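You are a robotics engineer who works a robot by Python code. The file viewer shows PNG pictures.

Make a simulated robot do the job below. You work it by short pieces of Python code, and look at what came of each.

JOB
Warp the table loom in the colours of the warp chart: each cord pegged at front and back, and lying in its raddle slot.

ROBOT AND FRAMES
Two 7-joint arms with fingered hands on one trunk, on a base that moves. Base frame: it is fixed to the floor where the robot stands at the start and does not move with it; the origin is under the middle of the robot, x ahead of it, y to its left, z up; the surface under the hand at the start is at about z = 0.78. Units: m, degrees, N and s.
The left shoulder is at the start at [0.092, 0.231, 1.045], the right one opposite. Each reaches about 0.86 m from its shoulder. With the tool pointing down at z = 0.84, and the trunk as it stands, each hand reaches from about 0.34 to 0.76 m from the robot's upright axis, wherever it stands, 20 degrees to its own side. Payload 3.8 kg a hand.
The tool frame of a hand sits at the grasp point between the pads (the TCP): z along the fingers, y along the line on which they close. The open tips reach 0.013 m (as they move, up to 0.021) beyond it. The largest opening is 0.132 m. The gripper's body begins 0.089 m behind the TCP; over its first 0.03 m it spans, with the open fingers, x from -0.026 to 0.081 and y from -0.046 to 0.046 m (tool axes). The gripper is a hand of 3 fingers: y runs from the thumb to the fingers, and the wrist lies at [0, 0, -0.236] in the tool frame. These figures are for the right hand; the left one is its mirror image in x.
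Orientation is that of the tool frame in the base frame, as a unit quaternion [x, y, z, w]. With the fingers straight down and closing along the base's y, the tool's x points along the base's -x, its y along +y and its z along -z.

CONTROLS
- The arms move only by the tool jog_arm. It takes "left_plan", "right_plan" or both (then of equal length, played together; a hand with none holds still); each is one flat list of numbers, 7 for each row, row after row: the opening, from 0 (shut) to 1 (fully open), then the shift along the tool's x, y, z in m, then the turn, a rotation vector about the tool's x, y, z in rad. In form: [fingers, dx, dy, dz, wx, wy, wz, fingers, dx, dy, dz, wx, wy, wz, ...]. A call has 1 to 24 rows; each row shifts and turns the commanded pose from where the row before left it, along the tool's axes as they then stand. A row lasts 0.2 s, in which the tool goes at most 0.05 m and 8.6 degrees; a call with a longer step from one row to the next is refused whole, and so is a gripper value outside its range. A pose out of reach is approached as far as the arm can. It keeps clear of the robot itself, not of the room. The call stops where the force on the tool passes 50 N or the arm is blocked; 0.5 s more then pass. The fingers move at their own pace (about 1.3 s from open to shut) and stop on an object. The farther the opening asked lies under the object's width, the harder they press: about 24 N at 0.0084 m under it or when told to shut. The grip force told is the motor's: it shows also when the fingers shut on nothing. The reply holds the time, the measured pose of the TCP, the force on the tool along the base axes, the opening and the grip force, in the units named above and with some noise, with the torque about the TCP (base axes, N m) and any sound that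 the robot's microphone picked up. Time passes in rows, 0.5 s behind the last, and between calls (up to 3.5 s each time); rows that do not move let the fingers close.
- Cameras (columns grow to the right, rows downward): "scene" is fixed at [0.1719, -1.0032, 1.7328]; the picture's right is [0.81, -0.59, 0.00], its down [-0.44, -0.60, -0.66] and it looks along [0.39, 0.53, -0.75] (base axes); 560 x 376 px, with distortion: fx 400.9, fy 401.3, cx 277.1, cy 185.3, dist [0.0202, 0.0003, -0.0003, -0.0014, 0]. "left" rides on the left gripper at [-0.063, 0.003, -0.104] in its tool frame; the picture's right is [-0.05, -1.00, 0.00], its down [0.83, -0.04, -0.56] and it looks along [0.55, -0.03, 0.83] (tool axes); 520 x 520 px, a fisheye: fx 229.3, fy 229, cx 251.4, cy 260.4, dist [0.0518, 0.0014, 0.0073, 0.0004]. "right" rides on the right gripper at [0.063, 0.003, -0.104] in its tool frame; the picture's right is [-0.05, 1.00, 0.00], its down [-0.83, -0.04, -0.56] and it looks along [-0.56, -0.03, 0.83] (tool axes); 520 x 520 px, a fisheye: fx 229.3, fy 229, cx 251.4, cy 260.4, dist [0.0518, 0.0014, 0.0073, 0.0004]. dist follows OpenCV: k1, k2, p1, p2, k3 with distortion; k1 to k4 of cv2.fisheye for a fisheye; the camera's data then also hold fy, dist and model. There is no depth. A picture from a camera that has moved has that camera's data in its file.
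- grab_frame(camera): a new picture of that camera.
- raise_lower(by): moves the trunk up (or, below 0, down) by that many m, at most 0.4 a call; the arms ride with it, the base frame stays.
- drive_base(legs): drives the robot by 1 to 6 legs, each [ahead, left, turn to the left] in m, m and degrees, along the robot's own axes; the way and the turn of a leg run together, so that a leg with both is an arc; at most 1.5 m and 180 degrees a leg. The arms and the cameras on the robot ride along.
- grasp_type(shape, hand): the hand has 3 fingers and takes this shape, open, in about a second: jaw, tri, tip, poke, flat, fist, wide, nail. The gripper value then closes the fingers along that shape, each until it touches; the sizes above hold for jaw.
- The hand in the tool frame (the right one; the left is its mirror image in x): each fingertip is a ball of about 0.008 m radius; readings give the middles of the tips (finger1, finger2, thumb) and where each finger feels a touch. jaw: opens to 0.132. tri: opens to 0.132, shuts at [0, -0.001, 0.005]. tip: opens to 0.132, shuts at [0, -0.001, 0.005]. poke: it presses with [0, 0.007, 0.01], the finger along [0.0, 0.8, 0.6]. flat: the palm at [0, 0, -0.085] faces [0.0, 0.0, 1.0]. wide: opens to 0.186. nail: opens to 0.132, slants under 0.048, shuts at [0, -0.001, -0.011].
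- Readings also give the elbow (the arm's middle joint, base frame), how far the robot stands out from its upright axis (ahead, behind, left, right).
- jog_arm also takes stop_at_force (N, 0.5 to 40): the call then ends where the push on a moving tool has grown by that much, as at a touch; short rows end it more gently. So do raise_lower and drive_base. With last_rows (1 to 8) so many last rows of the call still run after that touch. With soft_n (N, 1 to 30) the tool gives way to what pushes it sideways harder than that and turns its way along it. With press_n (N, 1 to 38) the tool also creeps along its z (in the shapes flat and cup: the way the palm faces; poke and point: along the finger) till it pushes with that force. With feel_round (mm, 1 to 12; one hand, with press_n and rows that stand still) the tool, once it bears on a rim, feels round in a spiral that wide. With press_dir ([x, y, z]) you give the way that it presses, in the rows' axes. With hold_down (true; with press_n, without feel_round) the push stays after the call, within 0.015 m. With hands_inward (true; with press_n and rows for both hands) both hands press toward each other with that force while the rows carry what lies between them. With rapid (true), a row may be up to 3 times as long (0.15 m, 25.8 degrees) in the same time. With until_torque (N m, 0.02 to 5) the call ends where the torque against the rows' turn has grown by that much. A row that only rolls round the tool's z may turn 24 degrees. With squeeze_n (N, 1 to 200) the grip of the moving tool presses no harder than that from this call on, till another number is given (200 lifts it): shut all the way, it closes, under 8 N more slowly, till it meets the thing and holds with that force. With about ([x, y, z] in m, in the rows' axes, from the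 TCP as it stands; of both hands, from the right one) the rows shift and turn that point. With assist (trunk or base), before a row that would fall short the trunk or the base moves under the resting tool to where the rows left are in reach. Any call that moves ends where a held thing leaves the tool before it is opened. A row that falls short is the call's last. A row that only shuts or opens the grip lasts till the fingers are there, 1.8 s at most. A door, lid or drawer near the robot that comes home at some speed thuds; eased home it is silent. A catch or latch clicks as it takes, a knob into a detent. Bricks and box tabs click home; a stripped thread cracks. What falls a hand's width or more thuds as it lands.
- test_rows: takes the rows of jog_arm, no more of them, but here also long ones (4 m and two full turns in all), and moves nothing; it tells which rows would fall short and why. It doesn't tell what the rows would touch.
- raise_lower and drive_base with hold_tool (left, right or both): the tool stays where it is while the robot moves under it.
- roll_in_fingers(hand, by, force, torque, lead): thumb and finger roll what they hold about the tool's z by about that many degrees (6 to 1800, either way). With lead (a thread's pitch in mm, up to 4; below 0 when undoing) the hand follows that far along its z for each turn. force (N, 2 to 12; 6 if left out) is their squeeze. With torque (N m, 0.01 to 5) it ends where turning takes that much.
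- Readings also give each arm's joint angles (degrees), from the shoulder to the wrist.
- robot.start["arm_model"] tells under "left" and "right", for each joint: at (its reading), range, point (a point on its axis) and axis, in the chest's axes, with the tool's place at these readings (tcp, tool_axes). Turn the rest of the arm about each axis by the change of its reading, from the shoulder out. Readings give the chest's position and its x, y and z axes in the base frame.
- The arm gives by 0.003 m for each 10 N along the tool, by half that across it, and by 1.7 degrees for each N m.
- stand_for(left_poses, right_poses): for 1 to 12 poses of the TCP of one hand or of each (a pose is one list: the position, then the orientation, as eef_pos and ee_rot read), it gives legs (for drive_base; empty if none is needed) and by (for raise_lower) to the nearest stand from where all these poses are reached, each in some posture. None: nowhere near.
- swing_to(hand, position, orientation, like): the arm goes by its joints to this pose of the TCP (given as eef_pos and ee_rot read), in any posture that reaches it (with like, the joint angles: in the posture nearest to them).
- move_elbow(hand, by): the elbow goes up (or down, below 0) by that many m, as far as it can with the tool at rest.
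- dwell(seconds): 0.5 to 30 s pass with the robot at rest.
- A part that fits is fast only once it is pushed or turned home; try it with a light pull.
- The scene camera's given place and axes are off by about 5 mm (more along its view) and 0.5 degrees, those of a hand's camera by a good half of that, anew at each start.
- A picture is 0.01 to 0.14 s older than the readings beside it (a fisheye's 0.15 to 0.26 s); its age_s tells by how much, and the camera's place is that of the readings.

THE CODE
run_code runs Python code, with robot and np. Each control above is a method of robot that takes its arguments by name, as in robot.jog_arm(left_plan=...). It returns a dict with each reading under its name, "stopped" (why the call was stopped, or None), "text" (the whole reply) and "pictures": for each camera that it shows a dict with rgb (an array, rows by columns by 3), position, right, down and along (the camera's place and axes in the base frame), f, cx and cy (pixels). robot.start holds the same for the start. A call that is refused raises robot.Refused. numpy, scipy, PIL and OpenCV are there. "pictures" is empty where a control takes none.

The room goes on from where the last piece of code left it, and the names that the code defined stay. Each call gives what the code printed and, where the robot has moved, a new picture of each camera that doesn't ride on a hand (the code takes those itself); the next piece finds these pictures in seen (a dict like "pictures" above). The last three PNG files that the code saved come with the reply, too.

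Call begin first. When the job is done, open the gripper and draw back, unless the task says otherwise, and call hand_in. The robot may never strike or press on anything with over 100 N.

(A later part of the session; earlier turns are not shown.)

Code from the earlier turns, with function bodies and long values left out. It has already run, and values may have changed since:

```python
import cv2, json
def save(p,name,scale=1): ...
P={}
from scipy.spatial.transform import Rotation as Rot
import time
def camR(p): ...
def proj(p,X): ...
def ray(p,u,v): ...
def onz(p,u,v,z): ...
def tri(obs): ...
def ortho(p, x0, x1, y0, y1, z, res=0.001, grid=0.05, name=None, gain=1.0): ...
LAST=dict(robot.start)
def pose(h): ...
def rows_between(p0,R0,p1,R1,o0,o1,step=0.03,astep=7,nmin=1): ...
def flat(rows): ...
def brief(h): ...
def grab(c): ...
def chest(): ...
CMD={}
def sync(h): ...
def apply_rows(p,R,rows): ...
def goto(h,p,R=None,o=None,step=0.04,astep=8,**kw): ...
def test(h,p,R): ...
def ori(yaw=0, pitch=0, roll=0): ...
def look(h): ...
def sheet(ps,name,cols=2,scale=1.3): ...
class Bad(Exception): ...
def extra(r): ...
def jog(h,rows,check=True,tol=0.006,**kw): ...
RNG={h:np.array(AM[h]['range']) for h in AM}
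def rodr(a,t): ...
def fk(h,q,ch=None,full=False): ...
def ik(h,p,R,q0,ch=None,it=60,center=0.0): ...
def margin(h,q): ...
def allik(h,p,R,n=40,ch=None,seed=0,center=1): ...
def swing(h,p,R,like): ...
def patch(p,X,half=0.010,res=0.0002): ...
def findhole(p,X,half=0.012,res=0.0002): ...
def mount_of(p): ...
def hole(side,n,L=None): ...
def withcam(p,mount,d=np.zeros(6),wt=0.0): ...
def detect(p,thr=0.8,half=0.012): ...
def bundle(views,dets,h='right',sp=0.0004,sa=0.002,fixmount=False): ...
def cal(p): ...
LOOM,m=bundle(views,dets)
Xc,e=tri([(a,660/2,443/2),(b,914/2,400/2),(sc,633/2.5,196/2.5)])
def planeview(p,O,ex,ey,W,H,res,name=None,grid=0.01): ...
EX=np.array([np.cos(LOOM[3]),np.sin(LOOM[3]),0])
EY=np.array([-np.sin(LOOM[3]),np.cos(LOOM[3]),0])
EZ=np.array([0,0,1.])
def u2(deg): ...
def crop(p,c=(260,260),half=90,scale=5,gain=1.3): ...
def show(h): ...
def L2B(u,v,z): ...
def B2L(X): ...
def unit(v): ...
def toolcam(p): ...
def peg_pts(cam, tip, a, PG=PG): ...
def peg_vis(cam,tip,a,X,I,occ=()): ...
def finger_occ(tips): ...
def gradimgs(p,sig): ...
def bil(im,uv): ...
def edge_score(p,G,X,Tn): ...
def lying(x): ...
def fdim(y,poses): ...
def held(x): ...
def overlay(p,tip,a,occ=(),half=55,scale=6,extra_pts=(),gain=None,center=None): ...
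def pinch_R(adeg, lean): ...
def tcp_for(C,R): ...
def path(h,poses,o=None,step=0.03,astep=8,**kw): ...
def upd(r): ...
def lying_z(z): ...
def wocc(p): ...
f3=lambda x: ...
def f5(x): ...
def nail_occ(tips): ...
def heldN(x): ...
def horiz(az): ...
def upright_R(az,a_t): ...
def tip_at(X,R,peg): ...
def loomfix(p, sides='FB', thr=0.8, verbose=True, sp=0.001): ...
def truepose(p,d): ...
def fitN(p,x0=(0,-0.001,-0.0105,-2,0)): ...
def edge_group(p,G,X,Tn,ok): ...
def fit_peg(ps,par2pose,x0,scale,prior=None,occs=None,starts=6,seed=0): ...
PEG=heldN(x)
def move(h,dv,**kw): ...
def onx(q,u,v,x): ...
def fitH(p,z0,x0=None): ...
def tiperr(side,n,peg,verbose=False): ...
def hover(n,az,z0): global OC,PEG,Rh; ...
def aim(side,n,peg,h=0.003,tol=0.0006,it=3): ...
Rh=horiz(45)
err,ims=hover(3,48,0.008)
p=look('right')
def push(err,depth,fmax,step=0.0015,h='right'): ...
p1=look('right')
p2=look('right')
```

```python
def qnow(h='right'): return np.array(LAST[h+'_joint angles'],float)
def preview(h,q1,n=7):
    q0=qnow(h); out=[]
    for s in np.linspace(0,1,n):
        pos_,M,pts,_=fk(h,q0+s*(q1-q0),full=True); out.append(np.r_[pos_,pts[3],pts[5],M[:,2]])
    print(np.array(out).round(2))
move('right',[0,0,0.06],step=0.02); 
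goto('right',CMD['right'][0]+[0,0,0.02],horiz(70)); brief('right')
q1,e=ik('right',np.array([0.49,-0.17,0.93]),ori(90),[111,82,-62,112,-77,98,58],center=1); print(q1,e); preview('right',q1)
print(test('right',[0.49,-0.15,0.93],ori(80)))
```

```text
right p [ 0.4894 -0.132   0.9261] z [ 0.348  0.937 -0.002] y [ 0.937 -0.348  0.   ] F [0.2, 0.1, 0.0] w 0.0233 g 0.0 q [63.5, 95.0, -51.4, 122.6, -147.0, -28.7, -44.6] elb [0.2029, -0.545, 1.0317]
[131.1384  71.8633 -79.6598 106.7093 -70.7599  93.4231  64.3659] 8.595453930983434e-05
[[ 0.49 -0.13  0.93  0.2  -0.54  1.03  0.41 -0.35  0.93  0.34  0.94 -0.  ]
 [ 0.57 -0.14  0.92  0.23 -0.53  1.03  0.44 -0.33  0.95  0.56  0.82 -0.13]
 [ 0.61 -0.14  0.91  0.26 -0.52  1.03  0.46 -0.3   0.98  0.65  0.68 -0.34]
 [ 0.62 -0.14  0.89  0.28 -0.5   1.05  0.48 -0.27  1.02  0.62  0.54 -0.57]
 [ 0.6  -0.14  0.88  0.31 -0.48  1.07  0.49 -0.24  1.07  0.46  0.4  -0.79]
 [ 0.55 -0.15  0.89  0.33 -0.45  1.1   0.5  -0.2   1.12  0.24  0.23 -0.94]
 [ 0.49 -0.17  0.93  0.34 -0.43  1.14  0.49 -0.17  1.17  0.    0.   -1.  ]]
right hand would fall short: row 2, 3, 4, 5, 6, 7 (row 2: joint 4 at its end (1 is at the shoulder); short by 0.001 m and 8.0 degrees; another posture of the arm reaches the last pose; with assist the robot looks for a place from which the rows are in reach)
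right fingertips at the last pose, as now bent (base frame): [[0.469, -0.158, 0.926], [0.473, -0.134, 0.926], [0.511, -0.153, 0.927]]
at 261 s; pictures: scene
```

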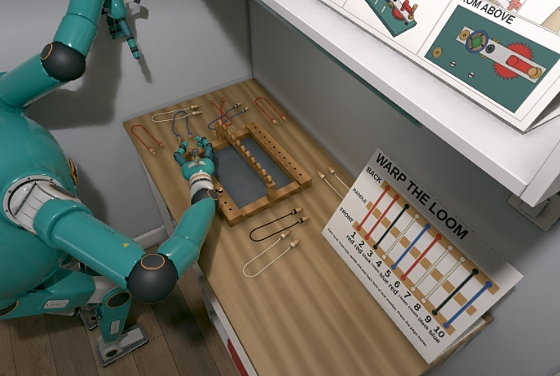

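```python
TA=np.radians(-5.4); TX=np.array([np.cos(TA),np.sin(TA),0]); TY=np.array([-np.sin(TA),np.cos(TA),0]); TC=np.array([0.938,0.233,0])
def sbox(Q,lo,hi):
    d=np.maximum(np.array(lo)-Q,Q-np.array(hi)); return np.linalg.norm(np.maximum(d,0),axis=1)+np.minimum(d.max(1),0)
def envdist(X):
    Q=np.stack([(X-TC)@TX,(X-TC)@TY,X[:,2]],1); o=np.r_[LOOM[:2],0]
    Lq=np.stack([(X-o)@EX,(X-o)@EY,X[:,2]],1)
    nrm=unit([-0.265,0,0.144])
    D={'table':sbox(Q,[-0.545,-1.3,0.3],[0,0,0.78]),'lwall':0.010-Q[:,1],'bwall':0.005-Q[:,0],'shelf':sbox(Q,[-0.45,-1.3,1.40],[0,0.1,2]),
       'frame':sbox(Lq,[-0.021,-0.167,0.78],[0.271,0.167,0.82]),'raddle':sbox(Lq,[0.115,-0.167,0.8],[0.135,0.167,0.903]),
       'chart':np.maximum(sbox(X,[0.64,-0.98,0.78],[0.9,-0.54,1.05]),(X-np.array([0.65,0,0.78]))@nrm)}
    return D
def spheres(h,q,ch=None):
    pos,M,pts,_=fk(h,q,ch,True); sg=1 if h=='right' else -1
    X=[];r=[];nm=[]
    for s in np.linspace(0.3,1,4): X.append(pts[1]+s*(pts[3]-pts[1])); r.append(0.062); nm.append('upper')
    for s in np.linspace(0.2,1,5): X.append(pts[3]+s*(pts[5]-pts[3])); r.append(0.052); nm.append('fore')
    for c,rr,n in [([0,0,-0.19],0.042,'wrist'),([0,0,-0.15],0.038,'wrist'),([0,0.02,-0.113],0.029,'palm'),([0,-0.02,-0.113],0.029,'palm'),([0.066*sg,0,-0.104],0.021,'cam'),
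                   ([0,0.05,-0.046],0.022,'knuckle'),([0,-0.055,-0.046],0.013,'knuckle'),([0,0,-0.008],0.021,'tip')]:
        X.append(pos+M@np.array(c)); r.append(rr); nm.append(n)
    return np.array(X),np.array(r),nm
def clearance(h,q,ch=None,skip=()):
    X,r,nm=spheres(h,q,ch); best=(9,'')
    m=np.array([n not in skip for n in nm])
    for k,d in envdist(X).items():
        d=np.where(m,d-r,9); i=d.argmin()
        if d[i]<best[0]: best=(round(float(d[i]),3),k+'/'+nm[i])
    return best
def segclear(h,q0,q1,ch=None,skip=()):
    n=int(np.abs(q1-q0).max()/6)+2
    return min(clearance(h,q0+s*(q1-q0),ch,skip) for s in np.linspace(0,1,n))
def swingq(h,q,need=0.03,skip=()):
    c=segclear(h,qnow(h),q,skip=skip)
    if c[0]<need: raise Bad('clearance %s'%(c,))
    pos,M=fk(h,q); r=swing(h,pos,Rot.from_matrix(M),q)
    dq=np.abs(qnow(h)-q).max()
    if dq>12: raise Bad('posture differs %s vs %s'%(qnow(h),q.round()))
    return r
print(clearance('right',qnow()),clearance('left',qnow('left')))
goto('right',[0.44,-0.16,1.02],horiz(70)); brief('right')
qa=qnow().copy(); qa[5]=10; qa[4]=-130; qa[6]=-50
q1,e=ik('right',np.array([0.47,-0.19,0.95]),ori(90),[111,82,-62,112,-77,98,58],center=1)
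print(segclear('right',qnow(),q1)); preview('right',q1)
```

```text
(0.069, 'frame/fore') (0.005, 'shelf/fore')
right p [ 0.4413 -0.1603  1.0197] z [ 0.343  0.939 -0.002] y [ 0.939 -0.343  0.   ] F [0.8, 0.4, -0.1] w 0.0233 g 0.0 q [62.0, 117.9, -45.3, 132.2, -133.0, -38.0, -43.6] elb [0.1338, -0.5346, 1.144]
(0.02, 'raddle/tip')
[[ 0.44 -0.16  1.02  0.13 -0.53  1.14  0.36 -0.38  1.02  0.35  0.94 -0.  ]
 [ 0.53 -0.18  1.01  0.16 -0.54  1.11  0.39 -0.37  1.03  0.61  0.79 -0.09]
 [ 0.58 -0.2   0.98  0.19 -0.54  1.09  0.41 -0.35  1.05  0.72  0.64 -0.27]
 [ 0.6  -0.2   0.95  0.22 -0.53  1.08  0.44 -0.32  1.07  0.68  0.52 -0.51]
 [ 0.58 -0.19  0.93  0.26 -0.51  1.09  0.46 -0.28  1.1   0.51  0.41 -0.75]
 [ 0.53 -0.18  0.92  0.3  -0.48  1.11  0.47 -0.24  1.14  0.26  0.25 -0.93]
 [ 0.47 -0.19  0.95  0.32 -0.44  1.14  0.47 -0.19  1.19 -0.    0.   -1.  ]]
at 262 s; pictures: scene
```

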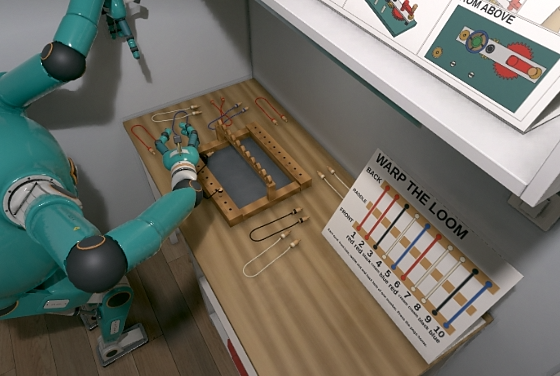

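```python
q1,e=ik('right',np.array([0.45,-0.2,1.0]),ori(85,-12),[111,82,-62,112,-77,98,58],center=1); print(q1,e,segclear('right',qnow(),q1))
qm=(qnow()+q1)/2
swingq('right',qm); swingq('right',q1); brief('right')
goto('right',[0.50,-0.13,0.90],ori(90)); brief('right')
p=cal(look('right')); save(p,'a.png',1.7)
sc=P['scene']; r0=cal(dict(P['right'],hand='right',tcp=(np.array(robot.start['right_eef_pos']),Rot.from_quat(robot.start['right_ee_rot']))))
print('toe',onz(sc,370/2.5,850/2.5,0.0),onz(sc,260/2.5,915/2.5,0.0))
print('knee',tri([(sc,322/2.5,705/2.5),(r0,560/2,182/2)]))
print('drawer top-left front',tri([(sc,492/2.5,690/2.5),(r0,490/2,288/2)]))
```

```text
[124.3907  84.6759 -60.6208 111.2655 -61.0505  96.6737  66.7252] 8.981497712178873e-05 (0.062, 'raddle/knuckle')
right p [ 0.4492 -0.2016  0.9981] z [ 0.016  0.206 -0.978] y [-0.996  0.084  0.002] F [0.1, 0.0, -0.1] w 0.0234 g 0.1 q [121.1, 83.9, -56.5, 111.3, -61.8, 98.1, 67.4] elb [0.2891, -0.4804, 1.1203]
right p [ 0.5013 -0.1308  0.8987] z [-0.004 -0.004 -1.   ] y [-1.     0.001  0.004] F [-1.2, 0.1, -1.0] w 0.0234 g 0.1 q [120.8, 62.8, -68.7, 103.9, -78.1, 97.5, 69.8] elb [0.3693, -0.3921, 1.0934]
toe [ 0.108  -0.1547  0.    ] [-0.0799 -0.1466  0.    ]
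knee (array([ 0.1508, -0.0897,  0.3658]), [array([-0.7,  0.2]), array([-0.1,  0.8])])
drawer top-left front (array([ 0.3495, -0.2177,  0.3654]), [array([-4.8,  2.7]), array([-0.2,  5.5])])
at 269 s; pictures: scene, a.png
```

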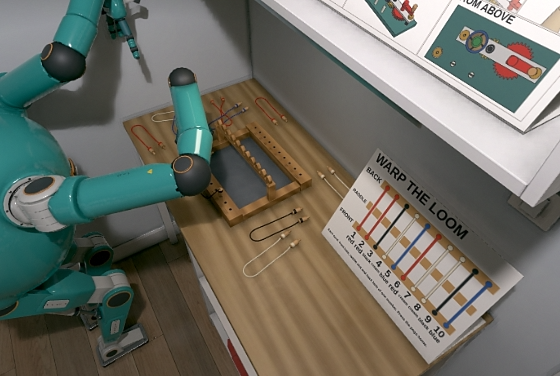

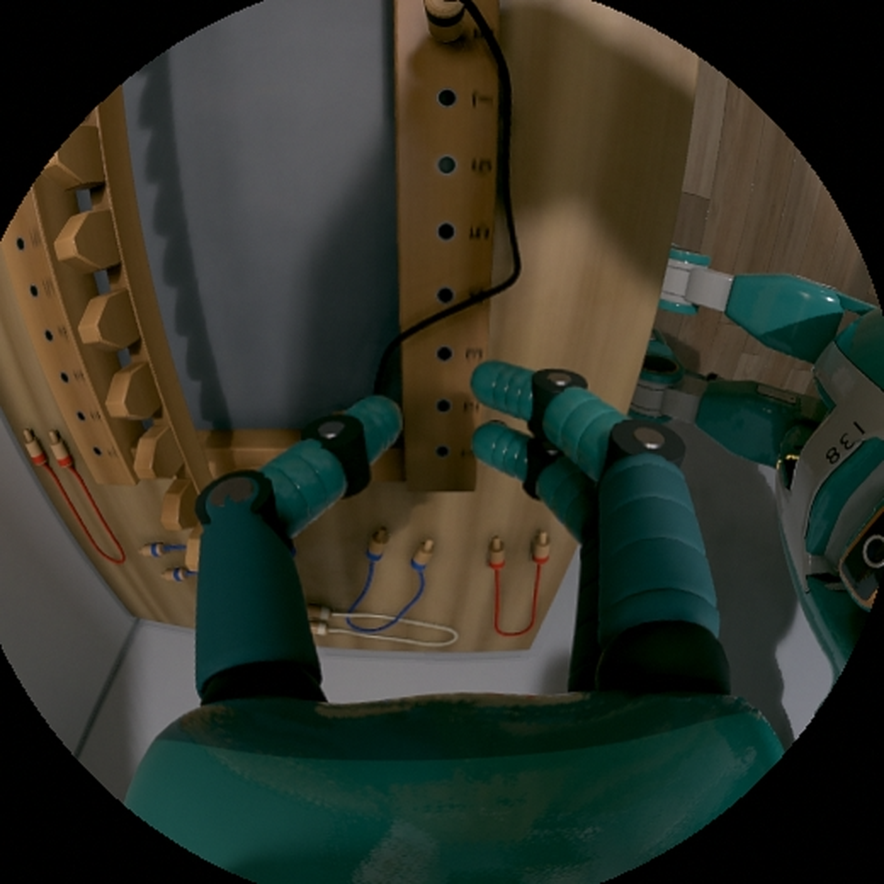

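```python
goto('right',[0.44,-0.22,0.98],ori(90))
ql=qnow('left')
cands=[]
for pos in ([0.10,0.235,0.27],[0.16,0.235,0.30]):
  for R_ in (ori(0),ori(180)):
    for q in allik('left',pos,R_,n=25):
        e_=fk('left',q,full=True)[2][3]
        print(pos,q.round(),round(margin('left',q)),e_.round(2),clearance('left',q)); cands.append(q)
```

```text
[0.1, 0.235, 0.27] [ -0.  17. -24.  81.   1. -46. 118.] 40 [-0.07  0.33  0.74] (-0.049, 'lwall/upper')
[0.1, 0.235, 0.27] [  52.   37. -119.   82.    2.  -42. -144.] 28 [0.2  0.38 0.75] (-0.129, 'lwall/upper')
[0.1, 0.235, 0.27] [ 20.  38. -66.  82.   4. -44. 164.] 8 [0.05 0.41 0.74] (-0.148, 'lwall/upper')
[0.1, 0.235, 0.27] [ 15.  35. -57.  82.   3. -45. -25.] 58 [0.02 0.4  0.74] (-0.137, 'lwall/upper')
[0.1, 0.235, 0.27] [  2.  22. -31.  81.   2. -46. -53.] 45 [-0.05  0.35  0.74] (-0.074, 'lwall/upper')
[0.16, 0.235, 0.3] [ 11.  31. -40.  88.   9. -54. 135.] 37 [-0.    0.39  0.74] (-0.12, 'lwall/upper')
[0.16, 0.235, 0.3] [  63.   39. -124.   89.   10.  -42. -144.] 23 [0.26 0.38 0.78] (-0.134, 'lwall/upper')
[0.16, 0.235, 0.3] [ 20.  40. -57.  89.  12. -51. -28.] 55 [0.06 0.42 0.74] (-0.157, 'lwall/upper')
[0.16, 0.235, 0.3] [  9.  29. -36.  88.   9. -54. -49.] 52 [-0.01  0.38  0.73] (-0.11, 'lwall/upper')
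at 270 s; pictures: scene
```

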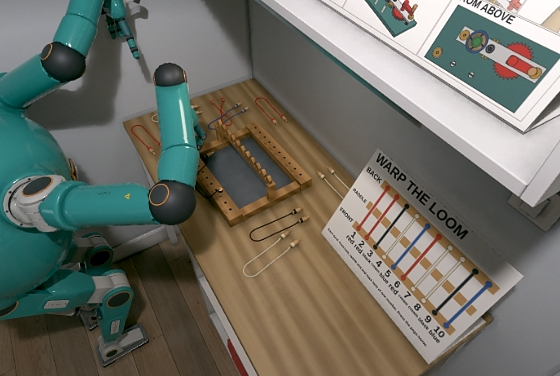

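```python
def base_now(): return np.array(LAST['robot x, y, heading'],float)
def ch_at(b):
    b0=base_now(); cp,cR=chest(); Rz=rodr(EZ,np.radians(b[2]-b0[2]))
    return np.r_[b[:2],0]+Rz@(cp-np.r_[b0[:2],0]),Rz@cR
def bodyclear(h,q,ch,b):
    X,r,nm=spheres(h,q,ch); Rz=rodr(EZ,np.radians(b[2])); o=np.r_[b[:2],0]; cp,cR=ch
    B=[(cp+cR@[0,0,-0.07],0.18),(cp+cR@[0,0,-0.22],0.15),(cp+cR@[0.02,0,0.25],0.12),(o+Rz@[-0.12,0,0.68],0.17)]
    for sg in(1,-1):
        for s in np.linspace(0,1,5): B.append((o+Rz@(np.array([-0.12,0.09*sg,0.66])*(1-s)+s*np.array([0.09,0.09*sg,0.37])),0.07)); B.append((o+Rz@(np.array([0,0.09*sg,0.06])*(1-s)+s*np.array([0.09,0.09*sg,0.37])),0.065))
    m=np.array([n!='upper' for n in nm])
    return min((np.linalg.norm(X[m]-c,axis=1)-r[m]-rr).min() for c,rr in B)
bb=np.array([-0.05,-0.2,0.]); chb=ch_at(bb)
for qg in ([0,5,-8,60,0,-25,0],[0,5,-8,60,0,-25,-80],[0,5,-8,60,0,-25,90],[-10,5,-5,50,0,-10,-80]):
    qg=np.array(qg,float); pos,M,pts,_=fk('left',qg,full=True); print(qg,pos.round(2),pts[3].round(2),pts[5].round(2),'x',M[:,0].round(2),clearance('left',qg),round(bodyclear('left',qg,chest(),base_now()),3))
```

```text
[  0.   5.  -8.  60.   0. -25.   0.] [0.06 0.25 0.21] [-0.07  0.27  0.72] [0.05 0.25 0.45] x [0.16 0.99 0.  ] (0.01, 'lwall/upper') 0.011
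[  0.   5.  -8.  60.   0. -25. -80.] [0.06 0.25 0.21] [-0.07  0.27  0.72] [0.05 0.25 0.45] x [1.   0.01 0.07] (0.01, 'lwall/upper') 0.024
[  0.   5.  -8.  60.   0. -25.  90.] [0.06 0.25 0.21] [-0.07  0.27  0.72] [0.05 0.25 0.45] x [-0.98  0.16 -0.07] (0.008, 'lwall/knuckle') 0.03
[-10.   5.  -5.  50.   0. -10. -80.] [-0.1   0.29  0.22] [-0.12  0.27  0.75] [-0.1   0.28  0.46] x [ 1.    0.09 -0.01] (-0.012, 'lwall/knuckle') 0.048
at 270 s; pictures: none, as the robot has not moved
```

```python
qg=np.array([-3,5,-6,55,0,-18,-80.])
def segscore(h,q0,q1,ch,b):
    n=int(np.abs(q1-q0).max()/10)+2; m=9
    for s in np.linspace(0,1,n)[1:]:
        q=q0+s*(q1-q0); m=min(m,clearance(h,q,ch)[0],bodyclear(h,q,ch,b)+0.03)
    return m
bb=np.array([-0.06,-0.22,0.]); chb=ch_at(bb)
rs=np.random.RandomState(1); best=(-9,None); t0=time.time()
lo,hi=RNG['left'].T
via=np.array([ql+(qg-ql)/3,ql+(qg-ql)*2/3]); via[:,3]=120
while time.time()-t0<60:
    v=np.clip((via if best[1] is None else best[1])+rs.randn(2,7)*rs.choice([8,25])*(rs.rand(2,7)<0.5),lo+8,hi-8)
    s=min(segscore('left',ql,v[0],chb,bb),segscore('left',v[0],v[1],chb,bb),segscore('left',v[1],qg,chb,bb))
    s=min(s,0.05)-1e-5*(np.abs(v[0]-ql).sum()+np.abs(v[1]-v[0]).sum()+np.abs(qg-v[1]).sum())
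    if s>best[0]: best=(s,v)
print(best)
W=[ql,best[1][0],best[1][1],qg]
for a_,b_ in zip(W[:-1],W[1:]):
    for s in (0.33,0.66,1):
        q=a_+s*(b_-a_); pos,M,pts,_=fk('left',q,chb,True); print(pos.round(2),pts[3].round(2),pts[5].round(2),clearance('left',q,chb),round(bodyclear('left',q,chb,bb),3))
print(clearance('right',qnow(),chb))
```

```text
(np.float64(0.032639641829972865), array([[ 129.8487,   18.2296,   67.4713,  126.5763,   27.3238,  107.    , -101.9308],
       [ -11.4993,   42.7476,  -16.9847,  130.5801,   56.58  ,   96.5473,  -88.5672]]))
[0.34 0.1  1.06] [ 0.28 -0.15  1.18] [0.38 0.1  1.29] (0.086, 'shelf/fore') 0.029
[0.23 0.16 1.03] [ 0.33 -0.09  1.15] [0.31 0.19 1.25] (0.045, 'lwall/cam') 0.098
[0.12 0.15 1.03] [ 0.36 -0.02  1.1 ] [0.22 0.21 1.23] (0.047, 'lwall/fore') 0.158
[0.09 0.2  1.06] [0.31 0.09 0.86] [0.3  0.15 1.16] (0.044, 'table/upper') 0.215
[0.16 0.2  1.07] [0.1  0.19 0.75] [0.32 0.1  0.93] (0.071, 'lwall/knuckle') 0.219
[0.19 0.18 0.91] [-0.14  0.23  0.83] [0.09 0.08 0.72] (0.048, 'lwall/upper') 0.177
[0.29 0.11 0.71] [-0.15  0.18  0.78] [0.08 0.11 0.61] (0.072, 'table/tip') 0.168
[0.23 0.08 0.4 ] [-0.15  0.12  0.75] [0.02 0.1  0.51] (0.129, 'table/tip') 0.118
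[-0.05  0.05  0.21] [-0.14  0.05  0.73] [-0.07  0.04  0.44] (0.221, 'lwall/knuckle') 0.05
(0.136, 'shelf/fore')
at 270 s; pictures: none, as the robot has not moved
```

```python
def drive(legs):
    r=upd(robot.drive_base(legs=[[float(x) for x in l] for l in legs])); ex=extra(r)
    if ex: print(ex)
    for h in('left','right'): CMD[h]=pose(h)
    print('base',LAST['robot x, y, heading'],'out',LAST['stands out'])
    if r['stopped']: raise Bad(r['stopped'])
def drive_to(x,y,hd):
    b=base_now(); d=rodr(EZ,-np.radians(b[2]))@np.array([x-b[0],y-b[1],0])
    legs=[]
    if np.linalg.norm(d)>0.004: legs.append([d[0],d[1],0])
    if abs(hd-b[2])>0.7: legs.append([0,0,hd-b[2]])
    if legs: drive(legs)
def trunk(by):
    r=upd(robot.raise_lower(by=by)); ex=extra(r)
    if ex: print(ex)
    for h in('left','right'): CMD[h]=pose(h)
    print('chest',LAST['chest position'],LAST['chest axes'],LAST['trunk travel left (down, up)'])
CMD['left']=pose('left')
jog('left',[[0.3,0,0,0,0,0,0]]*4)
drive_to(-0.06,-0.28,0)
for a_,b_ in zip(W[:-1],W[1:]):
    n=int(np.abs(b_-a_).max()/45)+1
    for s in np.linspace(0,1,n+1)[1:]:
        swingq('left',a_+s*(b_-a_),need=0.03); print(qnow('left'),LAST['left_contact_force'])
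print(LAST['stands out'])
```

```text
base [-0.0586, -0.2858, -0.5] out [0.558, 0.283, 0.312, 0.535]
Traceback (most recent call last):
  File "code49", line 25, in <module>
    swingq('left',a_+s*(b_-a_),need=0.03); print(qnow('left'),LAST['left_contact_force'])
    ~~~~~~^^^^^^^^^^^^^^^^^^^^^^^^^^^^^^^
  File "code44", line 34, in swingq
    if c[0]<need: raise Bad('clearance %s'%(c,))
                  ^^^^^^^^^^^^^^^^^^^^^^^^^^^^^^
Bad: clearance (0.018, 'shelf/fore')
at 276 s; pictures: scene
```

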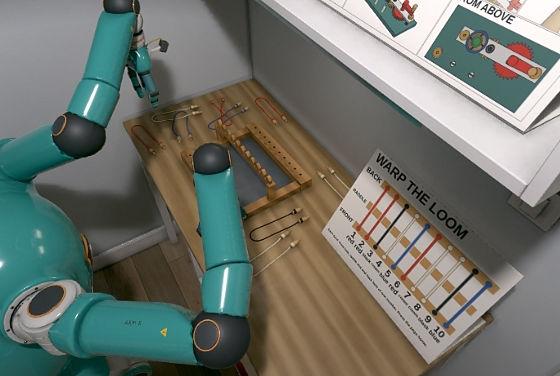

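```python
first=True
for a_,b_ in zip(W[:-1],W[1:]):
    n=int(np.abs(b_-a_).max()/45)+1
    for s in np.linspace(0,1,n+1)[1:]:
        swingq('left',a_+s*(b_-a_),need=0.015 if first else 0.04); first=False; print(qnow('left'),LAST['left_contact_force'])
print(LAST['stands out'])
```

```text
[ 129.3   18.    68.3  126.8   27.9  106.8 -101.5] [-0.3, 0.3, 0.1]
Traceback (most recent call last):
  File "code50", line 6, in <module>
    swingq('left',a_+s*(b_-a_),need=0.015 if first else 0.04); first=False; print(qnow('left'),LAST['left_contact_force'])
    ~~~~~~^^^^^^^^^^^^^^^^^^^^^^^^^^^^^^^^^^^^^^^^^^^^^^^^^^^
  File "code44", line 37, in swingq
    if dq>12: raise Bad('posture differs %s vs %s'%(qnow(h),q.round()))
              ^^^^^^^^^^^^^^^^^^^^^^^^^^^^^^^^^^^^^^^^^^^^^^^^^^^^^^^^^
Bad: posture differs [132.7   2.7  78.2 128.5  18.   81.4 -55.1] vs [ 95.  24.  46. 128.  35. 104. -99.]
at 280 s; pictures: scene
```

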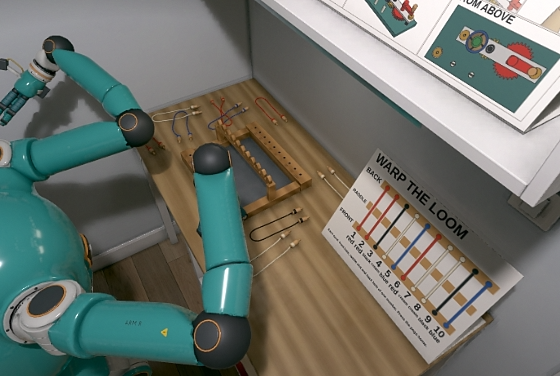

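```python
brief('left'); print(clearance('left',qnow('left')))
def elbow(h,by):
    r=upd(robot.move_elbow(hand=h,by=by)); ex=extra(r)
    if ex: print(ex)
    brief(h)
    if r['stopped']: raise Bad(r['stopped'])
elbow('left',-0.12); print(clearance('left',qnow('left')))
for s in (0.5,0.75,1):
    q=W[1]+s*(W[2]-W[1]); print(q.round(),segclear('left',qnow('left'),q))
```

```text
left p [0.0884 0.1289 1.0544] z [-0.805  0.105 -0.585] y [-0.369 -0.859  0.354] F [-0.4, 0.0, -0.1] w 0.0391 g 0.1 q [132.7, 2.7, 78.2, 128.5, 18.0, 81.4, -55.1] elb [0.3382, -0.1722, 1.0894]
(0.133, 'lwall/knuckle')
left p [0.0885 0.1287 1.0545] z [-0.805  0.103 -0.584] y [-0.368 -0.859  0.356] F [0.5, 0.0, 0.2] w 0.0391 g 0.1 q [109.4, 13.1, 57.5, 127.7, 29.4, 93.1, -81.4] elb [0.3584, -0.0858, 0.9765]
(0.132, 'frame/upper')
[ 59.  30.  25. 129.  42. 102. -95.] (0.03, 'table/upper')
[ 24.  37.   4. 130.  49.  99. -92.] (0.026, 'table/upper')
[-11.  43. -17. 131.  57.  97. -89.] (0.025, 'table/upper')
at 281 s; pictures: scene
```

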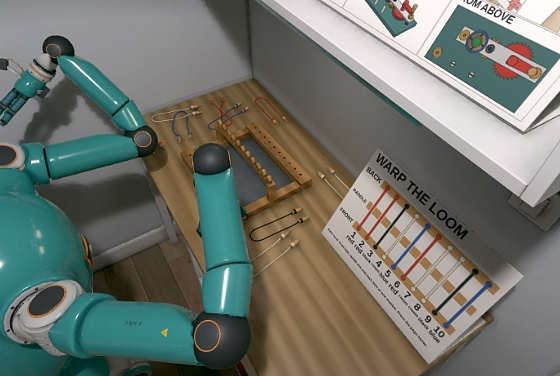

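```python
trunk(0.12); brief('left'); brief('right')
def swingloose(h,q,need=0.04):
    c=segclear(h,qnow(h),q)
    if c[0]<need: raise Bad('clearance %s'%(c,))
    pos,M=fk(h,q); swing(h,pos,Rot.from_matrix(M),q); print('asked',q.round(),'got',qnow(h),c,clearance(h,qnow(h)),LAST[h+'_contact_force'])
for s in (0.5,0.75,1):
    q=W[1]+s*(W[2]-W[1]); print(q.round(),segclear('left',qnow('left'),q))
swingloose('left',W[1]+0.5*(W[2]-W[1]))
```

```text
chest [-0.047, -0.2842, 1.1506] [[0.961, -0.0073, -0.2765], [0.0076, 1.0, -0.0001], [0.2765, -0.0021, 0.961]] [-0.446, 0.035]
left p [0.0891 0.1293 1.171 ] z [-0.803  0.107 -0.586] y [-0.372 -0.859  0.353] F [-0.7, 0.5, 0.4] w 0.0391 g 0.1 q [97.4, 3.7, 63.1, 122.1, 29.4, 98.2, -71.7] elb [0.313, -0.1154, 1.1082]
right p [ 0.3808 -0.5085  1.099 ] z [-0.004 -0.001 -1.   ] y [-1.     0.008  0.004] F [-0.4, 0.9, 0.1] w 0.0234 g 0.1 q [98.5, 69.2, -48.3, 105.5, -74.6, 111.8, 63.1] elb [0.2301, -0.7397, 1.2176]
[ 59.  30.  25. 129.  42. 102. -95.] (0.122, 'lwall/knuckle')
[ 24.  37.   4. 130.  49.  99. -92.] (0.117, 'lwall/knuckle')
[-11.  43. -17. 131.  57.  97. -89.] (0.109, 'lwall/upper')
asked [ 59.  30.  25. 129.  42. 102. -95.] got [139.8 -10.4 113.3 130.  -15.2  71.9   3.9] (0.122, 'lwall/knuckle') (0.133, 'lwall/knuckle') [-0.3, 0.1, -0.5]
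at 286 s; pictures: scene
```

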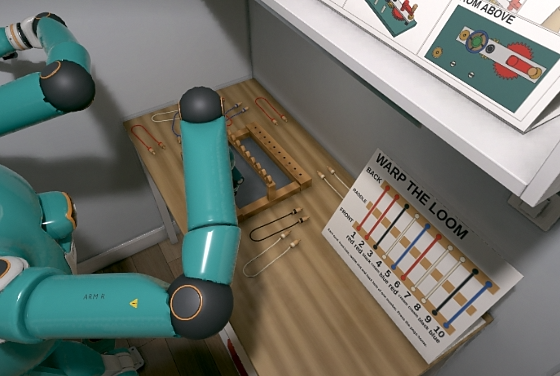

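```python
drive_to(-0.12,-0.40,0)
brief('left')
def creep(h,p,R,need=0.05,step=0.06,astep=16):
    p0,R0=CMD[h]; rv=(R0.inv()*R).as_rotvec()
    n=int(max(1,np.ceil(np.linalg.norm(np.array(p)-p0)/step),np.ceil(np.degrees(np.linalg.norm(rv))/astep)))
    for s in np.linspace(0,1,n+1)[1:]:
        goto(h,p0+s*(np.array(p)-p0),R0*Rot.from_rotvec(rv*s))
        c=clearance(h,qnow(h))
        if c[0]<need: brief(h); raise Bad('near %s'%(c,))
    brief(h); print(c)
Rl=pose('left')[1]; z=Rl.apply([0,0,1]); ax=np.cross(z,-EZ); Rd=Rot.from_rotvec(unit(ax)*np.arccos(-z[2]))*Rl
print(Rd.as_matrix().round(2))
print(test('left',[0.16,-0.05,0.95],Rd))
creep('left',[0.16,-0.05,0.95],Rd)
```

```text
base [-0.1176, -0.3988, -0.4] out [0.504, 0.28, 0.475, 0.523]
left p [-0.0031  0.0231  1.2382] z [-0.93   0.347 -0.121] y [-0.35  -0.937  0.008] F [-0.3, -0.6, -1.2] w 0.0391 g 0.1 q [139.8, -10.4, 113.2, 130.1, -15.2, 71.8, 3.9] elb [0.1739, -0.3556, 1.2896]
[[ 0.93 -0.36  0.  ]
 [-0.36 -0.93  0.  ]
 [-0.   -0.   -1.  ]]
every row is in reach
left fingertips at the last pose, as now bent (base frame): [[0.14, -0.073, 0.945], [0.162, -0.081, 0.945], [0.171, -0.024, 0.946]]
left p [ 0.1603 -0.05    0.9499] z [ 0.002 -0.    -1.   ] y [-0.356 -0.934 -0.   ] F [0.2, 0.1, -0.1] w 0.0391 g 0.1 q [144.9, 0.0, 131.8, 142.9, 79.8, 60.8, -32.0] elb [0.1813, -0.312, 1.3281]
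(0.201, 'shelf/upper')
at 294 s; pictures: scene
```

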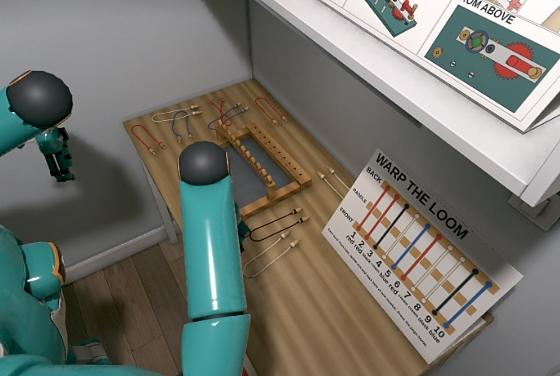

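```python
tgt=np.array([0.22,-0.08,0.85])
for q in allik('left',tgt,Rd,n=25): print(q.round(),round(margin('left',q)),fk('left',q,full=True)[2][3].round(2),segclear('left',qnow('left'),q))
q1,e=ik('left',tgt,Rd,[70,70,-30,120,-70,95,-30],center=1); print(q1,e); preview('left',q1)
```

```text
[  36.   83.  -27.  131. -101.   87.  124.] 13 [0.03 0.15 1.11] (0.12, 'lwall/upper')
[ 53.  92. -50. 132.  83. -76. -54.] 12 [0.04 0.14 1.16] (0.108, 'lwall/knuckle')
[ 64.  94. -64. 132. -97.  72. 126.] 12 [0.04 0.14 1.18] (0.124, 'lwall/upper')
[-37. 137.  27. 126.  99. -42. -57.] 10 [0.08 0.07 1.31] (0.111, 'lwall/upper')
[-35. 139.  24. 126. -79.  39. 122.] 8 [0.08 0.06 1.31] (0.112, 'lwall/upper')
[117. -21. 125. 132. -77. -80. 160.] 2 [ 0.19 -0.37  1.14] (0.116, 'table/tip')
[ 54.7363  92.1997 -52.1161 132.0831 -97.324   75.2548 125.9188] 1.315366317909568e-06
[[ 0.16 -0.05  0.95  0.18 -0.31  1.33  0.16 -0.05  1.19  0.    0.   -1.  ]
 [-0.01  0.05  1.02  0.23 -0.21  1.29  0.08  0.04  1.24 -0.41  0.03 -0.91]
 [-0.17 -0.    1.17  0.25 -0.11  1.25  0.    0.05  1.32 -0.74 -0.21 -0.64]
 [-0.16 -0.18  1.31  0.23 -0.02  1.2   0.   -0.03  1.4  -0.68 -0.63 -0.37]
 [ 0.04 -0.33  1.3   0.18  0.05  1.17  0.1  -0.12  1.39 -0.25 -0.87 -0.41]
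 [ 0.23 -0.3   1.09  0.11  0.11  1.15  0.21 -0.15  1.27  0.1  -0.63 -0.77]
 [ 0.22 -0.08  0.85  0.04  0.14  1.17  0.22 -0.08  1.09 -0.    0.   -1.  ]]
at 294 s; pictures: none, as the robot has not moved
```

```python
creep('left',[0.40,-0.14,0.98],Rd)
q0=qnow('left')
for q in allik('left',CMD['left'][0],Rd,n=25): print(q.round(),round(margin('left',q)),fk('left',q,full=True)[2][3].round(2),segclear('left',q0,q))
q1,e=ik('left',CMD['left'][0],Rd,[130,50,-78,70,-70,97,100],center=1); print(q1,e); preview('left',q1)
```

```text
left p [ 0.4023 -0.1402  0.9797] z [-0.002  0.002 -1.   ] y [-0.356 -0.935 -0.002] F [0.4, -0.4, 0.4] w 0.0391 g 0.0 q [135.6, -9.1, 129.9, 93.1, 72.9, 78.6, 19.7] elb [0.1902, -0.3468, 1.2642]
(0.139, 'shelf/fore')
[110.  72. -91.  94. -75.  82. 113.] 33 [0.17 0.05 1.25] (0.042, 'shelf/fore')
[106.  72. -84.  94. 103. -85. -66.] 30 [0.17 0.05 1.24] (0.007, 'shelf/tip')
[127. -14. 116.  94.  82.  88.  17.] 9 [ 0.19 -0.36  1.22] (0.138, 'shelf/fore')
[ 127.  -14.  116.   94.  -98.  -89. -163.] 9 [ 0.19 -0.36  1.22] (0.129, 'raddle/tip')
[ 107.  -18.   87.   94.  -82. -108. -163.] 5 [ 0.2  -0.35  1.13] (0.103, 'shelf/knuckle')
[110.408   71.8405 -90.9992  94.288  -74.5938  81.6918 113.1529] 6.593583364705259e-05
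[[ 0.4  -0.14  0.98  0.19 -0.35  1.27  0.4  -0.14  1.22 -0.    0.   -1.  ]
 [ 0.27  0.12  1.2   0.22 -0.27  1.29  0.32 -0.01  1.39 -0.2   0.53 -0.82]
 [ 0.03  0.12  1.42  0.23 -0.2   1.31  0.2  -0.01  1.53 -0.72  0.53 -0.46]
 [-0.09 -0.13  1.54  0.23 -0.14  1.31  0.14 -0.11  1.59 -0.97 -0.08 -0.23]
 [ 0.04 -0.39  1.46  0.22 -0.08  1.3   0.2  -0.23  1.55 -0.64 -0.67 -0.38]
 [ 0.3  -0.4   1.23  0.21 -0.02  1.28  0.32 -0.26  1.42 -0.11 -0.62 -0.78]
 [ 0.4  -0.14  0.98  0.17  0.05  1.25  0.4  -0.14  1.22  0.   -0.   -1.  ]]
at 298 s; pictures: scene
```

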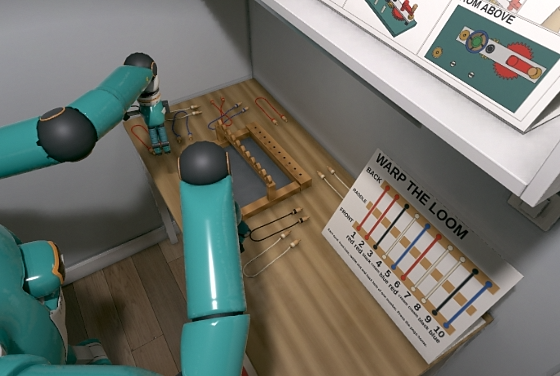

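```python
creep('left',[0.24,0.05,0.95],Rd)
elbow('left',-0.10)
for z_ in (0.85,0.75,0.65):
    creep('left',[0.24,0.05,z_],Rd); elbow('left',-0.08)
```

```text
left p [0.2438 0.0483 0.9491] z [ 0.002  0.002 -1.   ] y [-0.356 -0.935 -0.002] F [0.0, -0.4, -0.4] w 0.0391 g 0.0 q [129.1, 11.0, 122.2, 116.7, 77.0, 70.8, -24.9] elb [0.2345, -0.2341, 1.2788]
(0.177, 'shelf/upper')
left p [0.244  0.0481 0.9492] z [ 0.001  0.004 -1.   ] y [-0.358 -0.934 -0.004] F [-0.1, 0.2, 1.1] w 0.0391 g 0.0 q [112.2, 2.9, 105.1, 117.3, 87.7, 91.3, -27.8] elb [0.2468, -0.2529, 1.1781]
left p [0.2405 0.049  0.8491] z [ 0.     0.002 -1.   ] y [-0.358 -0.934 -0.002] F [-0.2, 0.0, 0.1] w 0.0391 g 0.1 q [102.8, 0.4, 114.1, 116.0, 101.2, 85.3, -27.6] elb [0.2464, -0.2497, 1.1153]
(0.131, 'table/tip')
left p [0.2403 0.0487 0.8489] z [-0.002  0.002 -1.   ] y [-0.354 -0.935 -0.002] F [-0.7, 0.5, -0.4] w 0.0391 g 0.0 q [87.4, -4.1, 97.2, 116.4, 110.0, 101.9, -22.9] elb [0.2225, -0.2466, 1.0372]
left p [0.2422 0.0495 0.7482] z [ 0. -0. -1.] y [-0.356 -0.934  0.   ] F [0.0, -0.3, 0.4] w 0.0391 g 0.1 q [82.4, -6.2, 107.4, 108.8, 119.9, 89.9, -19.0] elb [0.2087, -0.2475, 1.0007]
(0.103, 'table/knuckle')
left p [0.2422 0.0494 0.7485] z [-0.002  0.002 -1.   ] y [-0.356 -0.934 -0.002] F [0.2, 0.2, -0.3] w 0.0391 g 0.1 q [62.6, -8.1, 83.4, 109.0, 133.9, 106.4, -6.5] elb [0.152, -0.2302, 0.9183]
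left p [0.2417 0.0496 0.6505] z [ 0. -0. -1.] y [-0.356 -0.934  0.   ] F [0.6, 0.1, -0.3] w 0.0391 g 0.0 q [59.1, -9.3, 91.0, 96.2, 139.4, 90.6, -2.8] elb [0.1303, -0.2283, 0.906]
(0.095, 'table/wrist')
left hand out of reach, approached as far as the arm can: row 1
left p [0.2416 0.05   0.651 ] z [-0.002  0.002 -1.   ] y [-0.354 -0.935 -0.002] F [-0.9, -0.3, -0.3] w 0.0391 g 0.0 q [36.8, -3.5, 59.4, 95.9, 161.0, 102.8, 18.4] elb [0.0458, -0.1726, 0.8479]
at 312 s; pictures: scene
```

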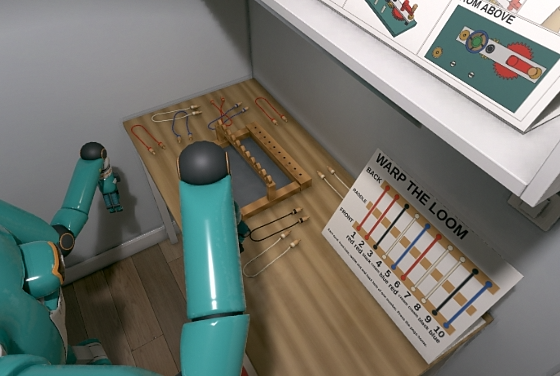

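```python
bw=np.array([0.07,-0.06,15.]); chw=ch_at(bw)
for q7 in (40,70,100,130):
    qg=np.array([2,4,5,30,150,5,q7],float); pos,M,pts,_=fk('left',qg,full=True)
    print(qg,pos.round(2),pts[3].round(2),pts[5].round(2),'x',M[:,0].round(2),segclear('left',qnow('left'),qg),round(bodyclear('left',qg,chest(),base_now()),3),clearance('left',qg,chw))
```

```text
[  2.   4.   5.  30. 150.   5.  40.] [-0.03 -0.07  0.31] [-0.13 -0.13  0.83] [-0.08 -0.1   0.54] x [ 0.23 -0.97 -0.09] (0.069, 'table/fore') 0.084 (-0.008, 'lwall/cam')
[  2.   4.   5.  30. 150.   5.  70.] [-0.03 -0.07  0.31] [-0.13 -0.13  0.83] [-0.08 -0.1   0.54] x [ 0.68 -0.74  0.04] (0.069, 'table/fore') 0.084 (-0.005, 'lwall/knuckle')
[  2.   4.   5.  30. 150.   5. 100.] [-0.03 -0.07  0.31] [-0.13 -0.13  0.83] [-0.08 -0.1   0.54] x [ 0.94 -0.31  0.16] (0.069, 'table/fore') 0.084 (-0.011, 'lwall/knuckle')
[  2.   4.   5.  30. 150.   5. 130.] [-0.03 -0.07  0.31] [-0.13 -0.13  0.83] [-0.08 -0.1   0.54] x [0.95 0.21 0.23] (0.069, 'table/fore') 0.084 (-0.003, 'lwall/knuckle')
at 312 s; pictures: none, as the robot has not moved
```

```python
for q2 in (-1,-4,-7):
    qg=np.array([0,q2,5,25,150,5,115],float); pos,M,pts,_=fk('left',qg,full=True)
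    print(qg,pos.round(2),pts[3].round(2),pts[5].round(2),'x',M[:,0].round(2),round(bodyclear('left',qg,chest(),base_now()),3),clearance('left',qg,chw))
qg=np.array([0,-2,5,25,150,5,115.])
creep('left',[0.16,0.0,0.55],Rd)
swingloose('left',qg); print(LAST['stands out'],clearance('left',qnow('left'),chw)); brief('left')
```

```text
[  0.  -1.   5.  25. 150.   5. 115.] [-0.11 -0.14  0.3 ] [-0.15 -0.16  0.83] [-0.13 -0.16  0.53] x [ 1.   -0.    0.08] 0.031 (0.08, 'lwall/knuckle')
[  0.  -4.   5.  25. 150.   5. 115.] [-0.11 -0.19  0.3 ] [-0.15 -0.18  0.83] [-0.13 -0.19  0.53] x [1.   0.01 0.08] 0.0 (0.096, 'lwall/upper')
[  0.  -7.   5.  25. 150.   5. 115.] [-0.11 -0.23  0.3 ] [-0.15 -0.19  0.83] [-0.13 -0.22  0.53] x [1.   0.03 0.08] -0.031 (0.101, 'lwall/upper')
left p [0.1593 0.0003 0.5507] z [ 0.     0.002 -1.   ] y [-0.358 -0.934 -0.002] F [-0.9, 0.4, -0.5] w 0.0391 g 0.0 q [67.9, -13.6, 124.3, 95.9, 140.2, 66.1, -21.3] elb [0.1421, -0.2638, 0.9275]
(0.157, 'table/fore')
asked [  0.  -2.   5.  25. 150.   5. 115.] got [  0.   -3.1  10.2  25.4 157.3   4.8 102.4] (0.081, 'table/tip') (0.426, 'table/fore') [-0.1, -0.1, 0.3]
[0.504, 0.28, 0.309, 0.524] (0.092, 'lwall/knuckle')
left p [-0.1088 -0.157   0.2945] z [ 0.08   0.044 -0.996] y [ 0.004 -0.999 -0.044] F [-0.1, -0.1, 0.3] w 0.0391 g 0.0 q [0.0, -3.1, 10.2, 25.4, 157.3, 4.8, 102.4] elb [-0.1445, -0.1717, 0.8258]
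at 320 s; pictures: scene
```

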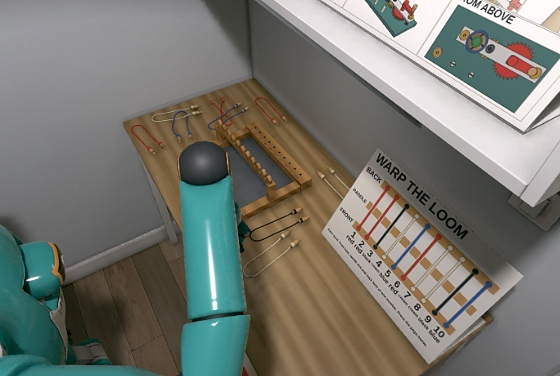

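```python
brief('right')
goto('right',[0.42,-0.60,1.0],ori(40))
ups=[]
for pos,R_ in [([0.52,-0.55,1.05],ori(25,-60)),([0.52,-0.35,1.0],ori(35,-65))]:
    goto('right',pos,R_); ups.append(cal(look('right'))); brief('right')
sheet(ups,'a.png',scale=1.4)
```

```text
right p [ 0.3198 -0.6254  1.0983] z [ 0.003 -0.003 -1.   ] y [-1.     0.008 -0.003] F [0.0, 0.0, -0.4] w 0.0234 g 0.0 q [98.2, 69.2, -48.4, 105.5, -74.7, 111.6, 63.0] elb [0.1697, -0.8525, 1.2199]
right p [ 0.5182 -0.5512  1.0494] z [ 0.786  0.365 -0.499] y [-0.422  0.906 -0.003] F [0.6, -0.4, 0.3] w 0.0234 g 0.1 q [78.9, 69.0, -53.8, 111.4, -132.1, 47.9, 138.5] elb [0.1557, -0.878, 1.1413]
right p [ 0.5184 -0.3512  0.9996] z [ 0.742  0.519 -0.424] y [-0.574  0.819 -0.004] F [0.9, 0.2, 0.2] w 0.0234 g 0.1 q [80.8, 39.8, -59.6, 99.4, -152.2, 48.1, 143.5] elb [0.2271, -0.7467, 1.0727]
at 326 s; pictures: scene, a.png
```

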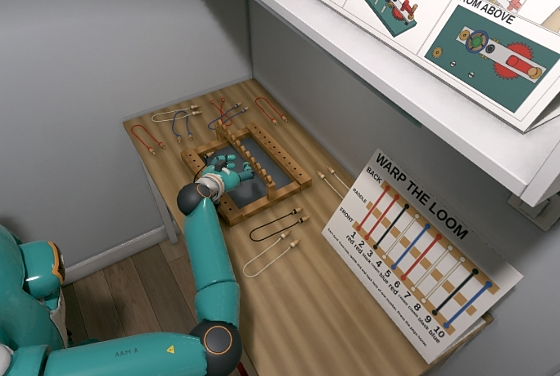

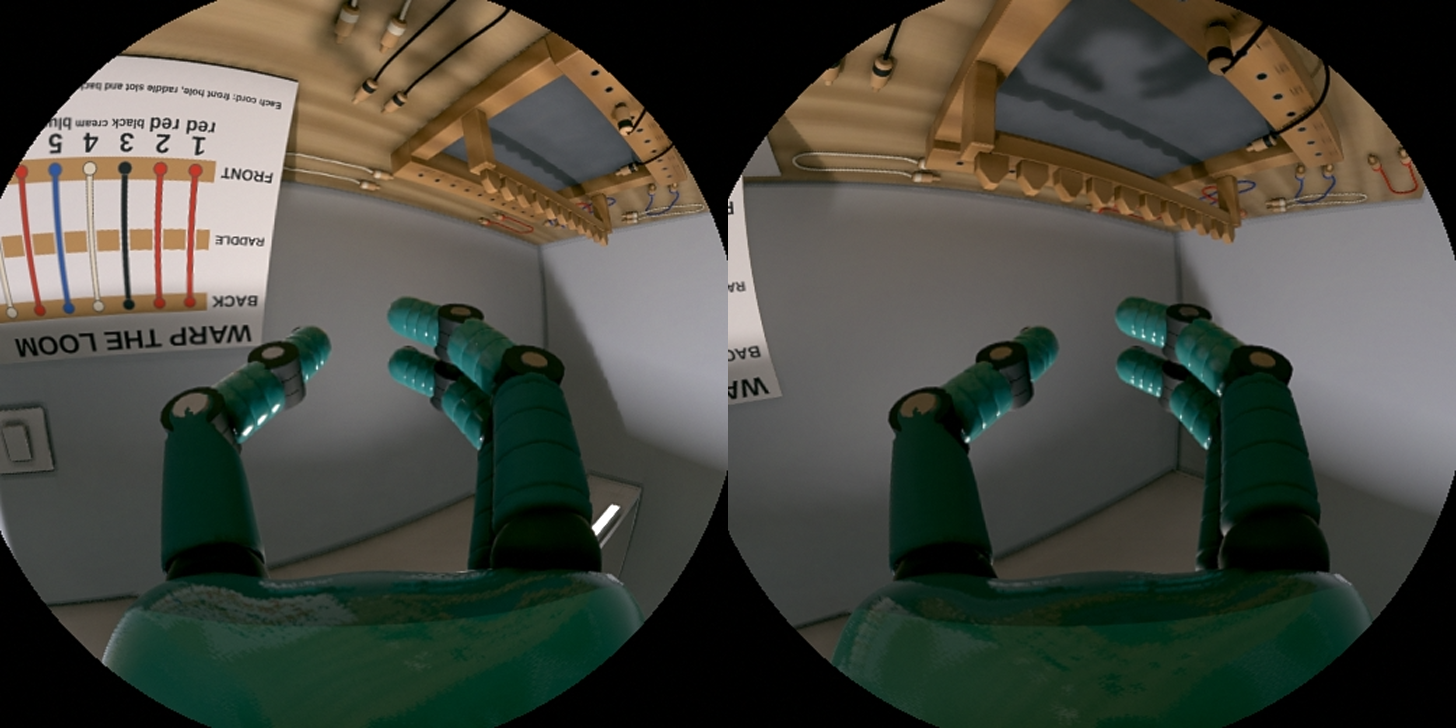

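```python
u0,u1=ups
w=ray(u1,(1177-728)/1.4,470/1.4); t=((Xc-u1['position'])[:2]@w[:2])/(w[:2]@w[:2]); zs=(u1['position']+t*w); print('corner',zs)
print('front-left',onz(u0,641/1.4,487/1.4,zs[2]),'lamp',onz(u0,615/1.4,506/1.4,zs[2]-0.01))
goto('right',[0.42,-0.52,0.98],ori(70,-30)); goto('right',[0.33,-0.66,0.98],ori(90)); brief('right')
for b in ([-0.03,-0.22,0],[0.07,-0.04,0],[0.07,-0.04,15]): print(b,clearance('right',qnow(),ch_at(np.array(b))),clearance('left',qnow('left'),ch_at(np.array(b))))
drive_to(0.07,-0.05,15); brief('right'); print(LAST['chest position'],fk('right',qnow(),full=True)[2][1])
```

```text
corner [0.9346 0.2354 1.4242]
front-left [0.6336 0.2709 1.4242] lamp [0.6402 0.1075 1.4142]
right p [ 0.3273 -0.6607  0.9793] z [ 0.003  0.    -1.   ] y [-1.     0.    -0.003] F [-0.7, 0.3, -0.1] w 0.0234 g 0.0 q [98.6, 79.2, -73.7, 111.9, -79.5, 87.2, 54.5] elb [0.1331, -0.8855, 1.2225]
[-0.03, -0.22, 0] (0.132, 'shelf/fore') (0.245, 'lwall/knuckle')
[0.07, -0.04, 0] (0.098, 'raddle/tip') (0.057, 'lwall/knuckle')
[0.07, -0.04, 15] (0.072, 'raddle/tip') (0.073, 'lwall/knuckle')
base [0.0647, -0.0433, 14.7] out [0.512, 0.28, 0.309, 0.557]
right p [ 0.5666 -0.181   0.9807] z [ 0.002  0.003 -1.   ] y [-0.965 -0.261 -0.003] F [-0.3, -0.2, -0.2] w 0.0234 g 0.1 q [98.6, 79.2, -73.7, 112.0, -79.4, 87.2, 54.6] elb [0.4308, -0.4487, 1.222]
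[0.0783, -0.0429, 1.1512] [ 0.1813 -0.2599  1.1617]
at 335 s; pictures: scene
```

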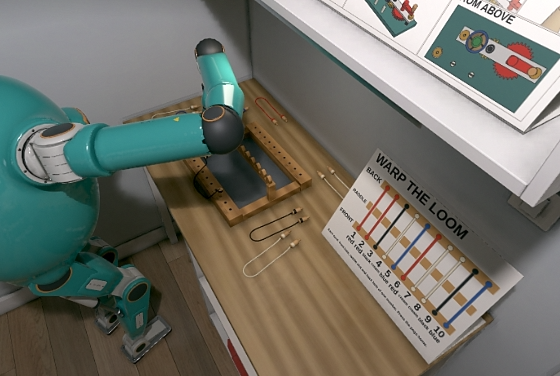

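```python
goto('right',[0.52,-0.19,0.92],ori(110)); p0=look('right'); d,D=loomfix(p0,sp=0.004)
R=ori(117); goto('right',hole('F',8)+[0,0,0.075],R,o=0.22); brief('right')
p=look('right'); d,D=loomfix(p,sp=0.004)
sheet([p0,p],'a.png',scale=1.4)
```

```text
holes ['F1', 'F2', 'F3', 'F4', 'F6', 'F7', 'F9', 'F10', 'B5', 'B6', 'B7'] d mm [-0.3  0.1 -0.2] deg [-0.01 -0.16 -0.13] rms px 0.10
right p [ 0.4868 -0.2741  0.8995] z [ 0.003 -0.002 -1.   ] y [-0.889 -0.458 -0.002] F [-0.1, 0.1, -0.3] w 0.0294 g 0.0 q [83.1, 98.5, -76.5, 132.0, -88.3, 72.6, 40.8] elb [0.3505, -0.5241, 1.2244]
holes ['F3', 'F7', 'F9', 'F10'] d mm [ 0.  -1.2 -0.7] deg [ 0.01 -0.    0.02] rms px 0.08
at 338 s; pictures: scene, a.png
```

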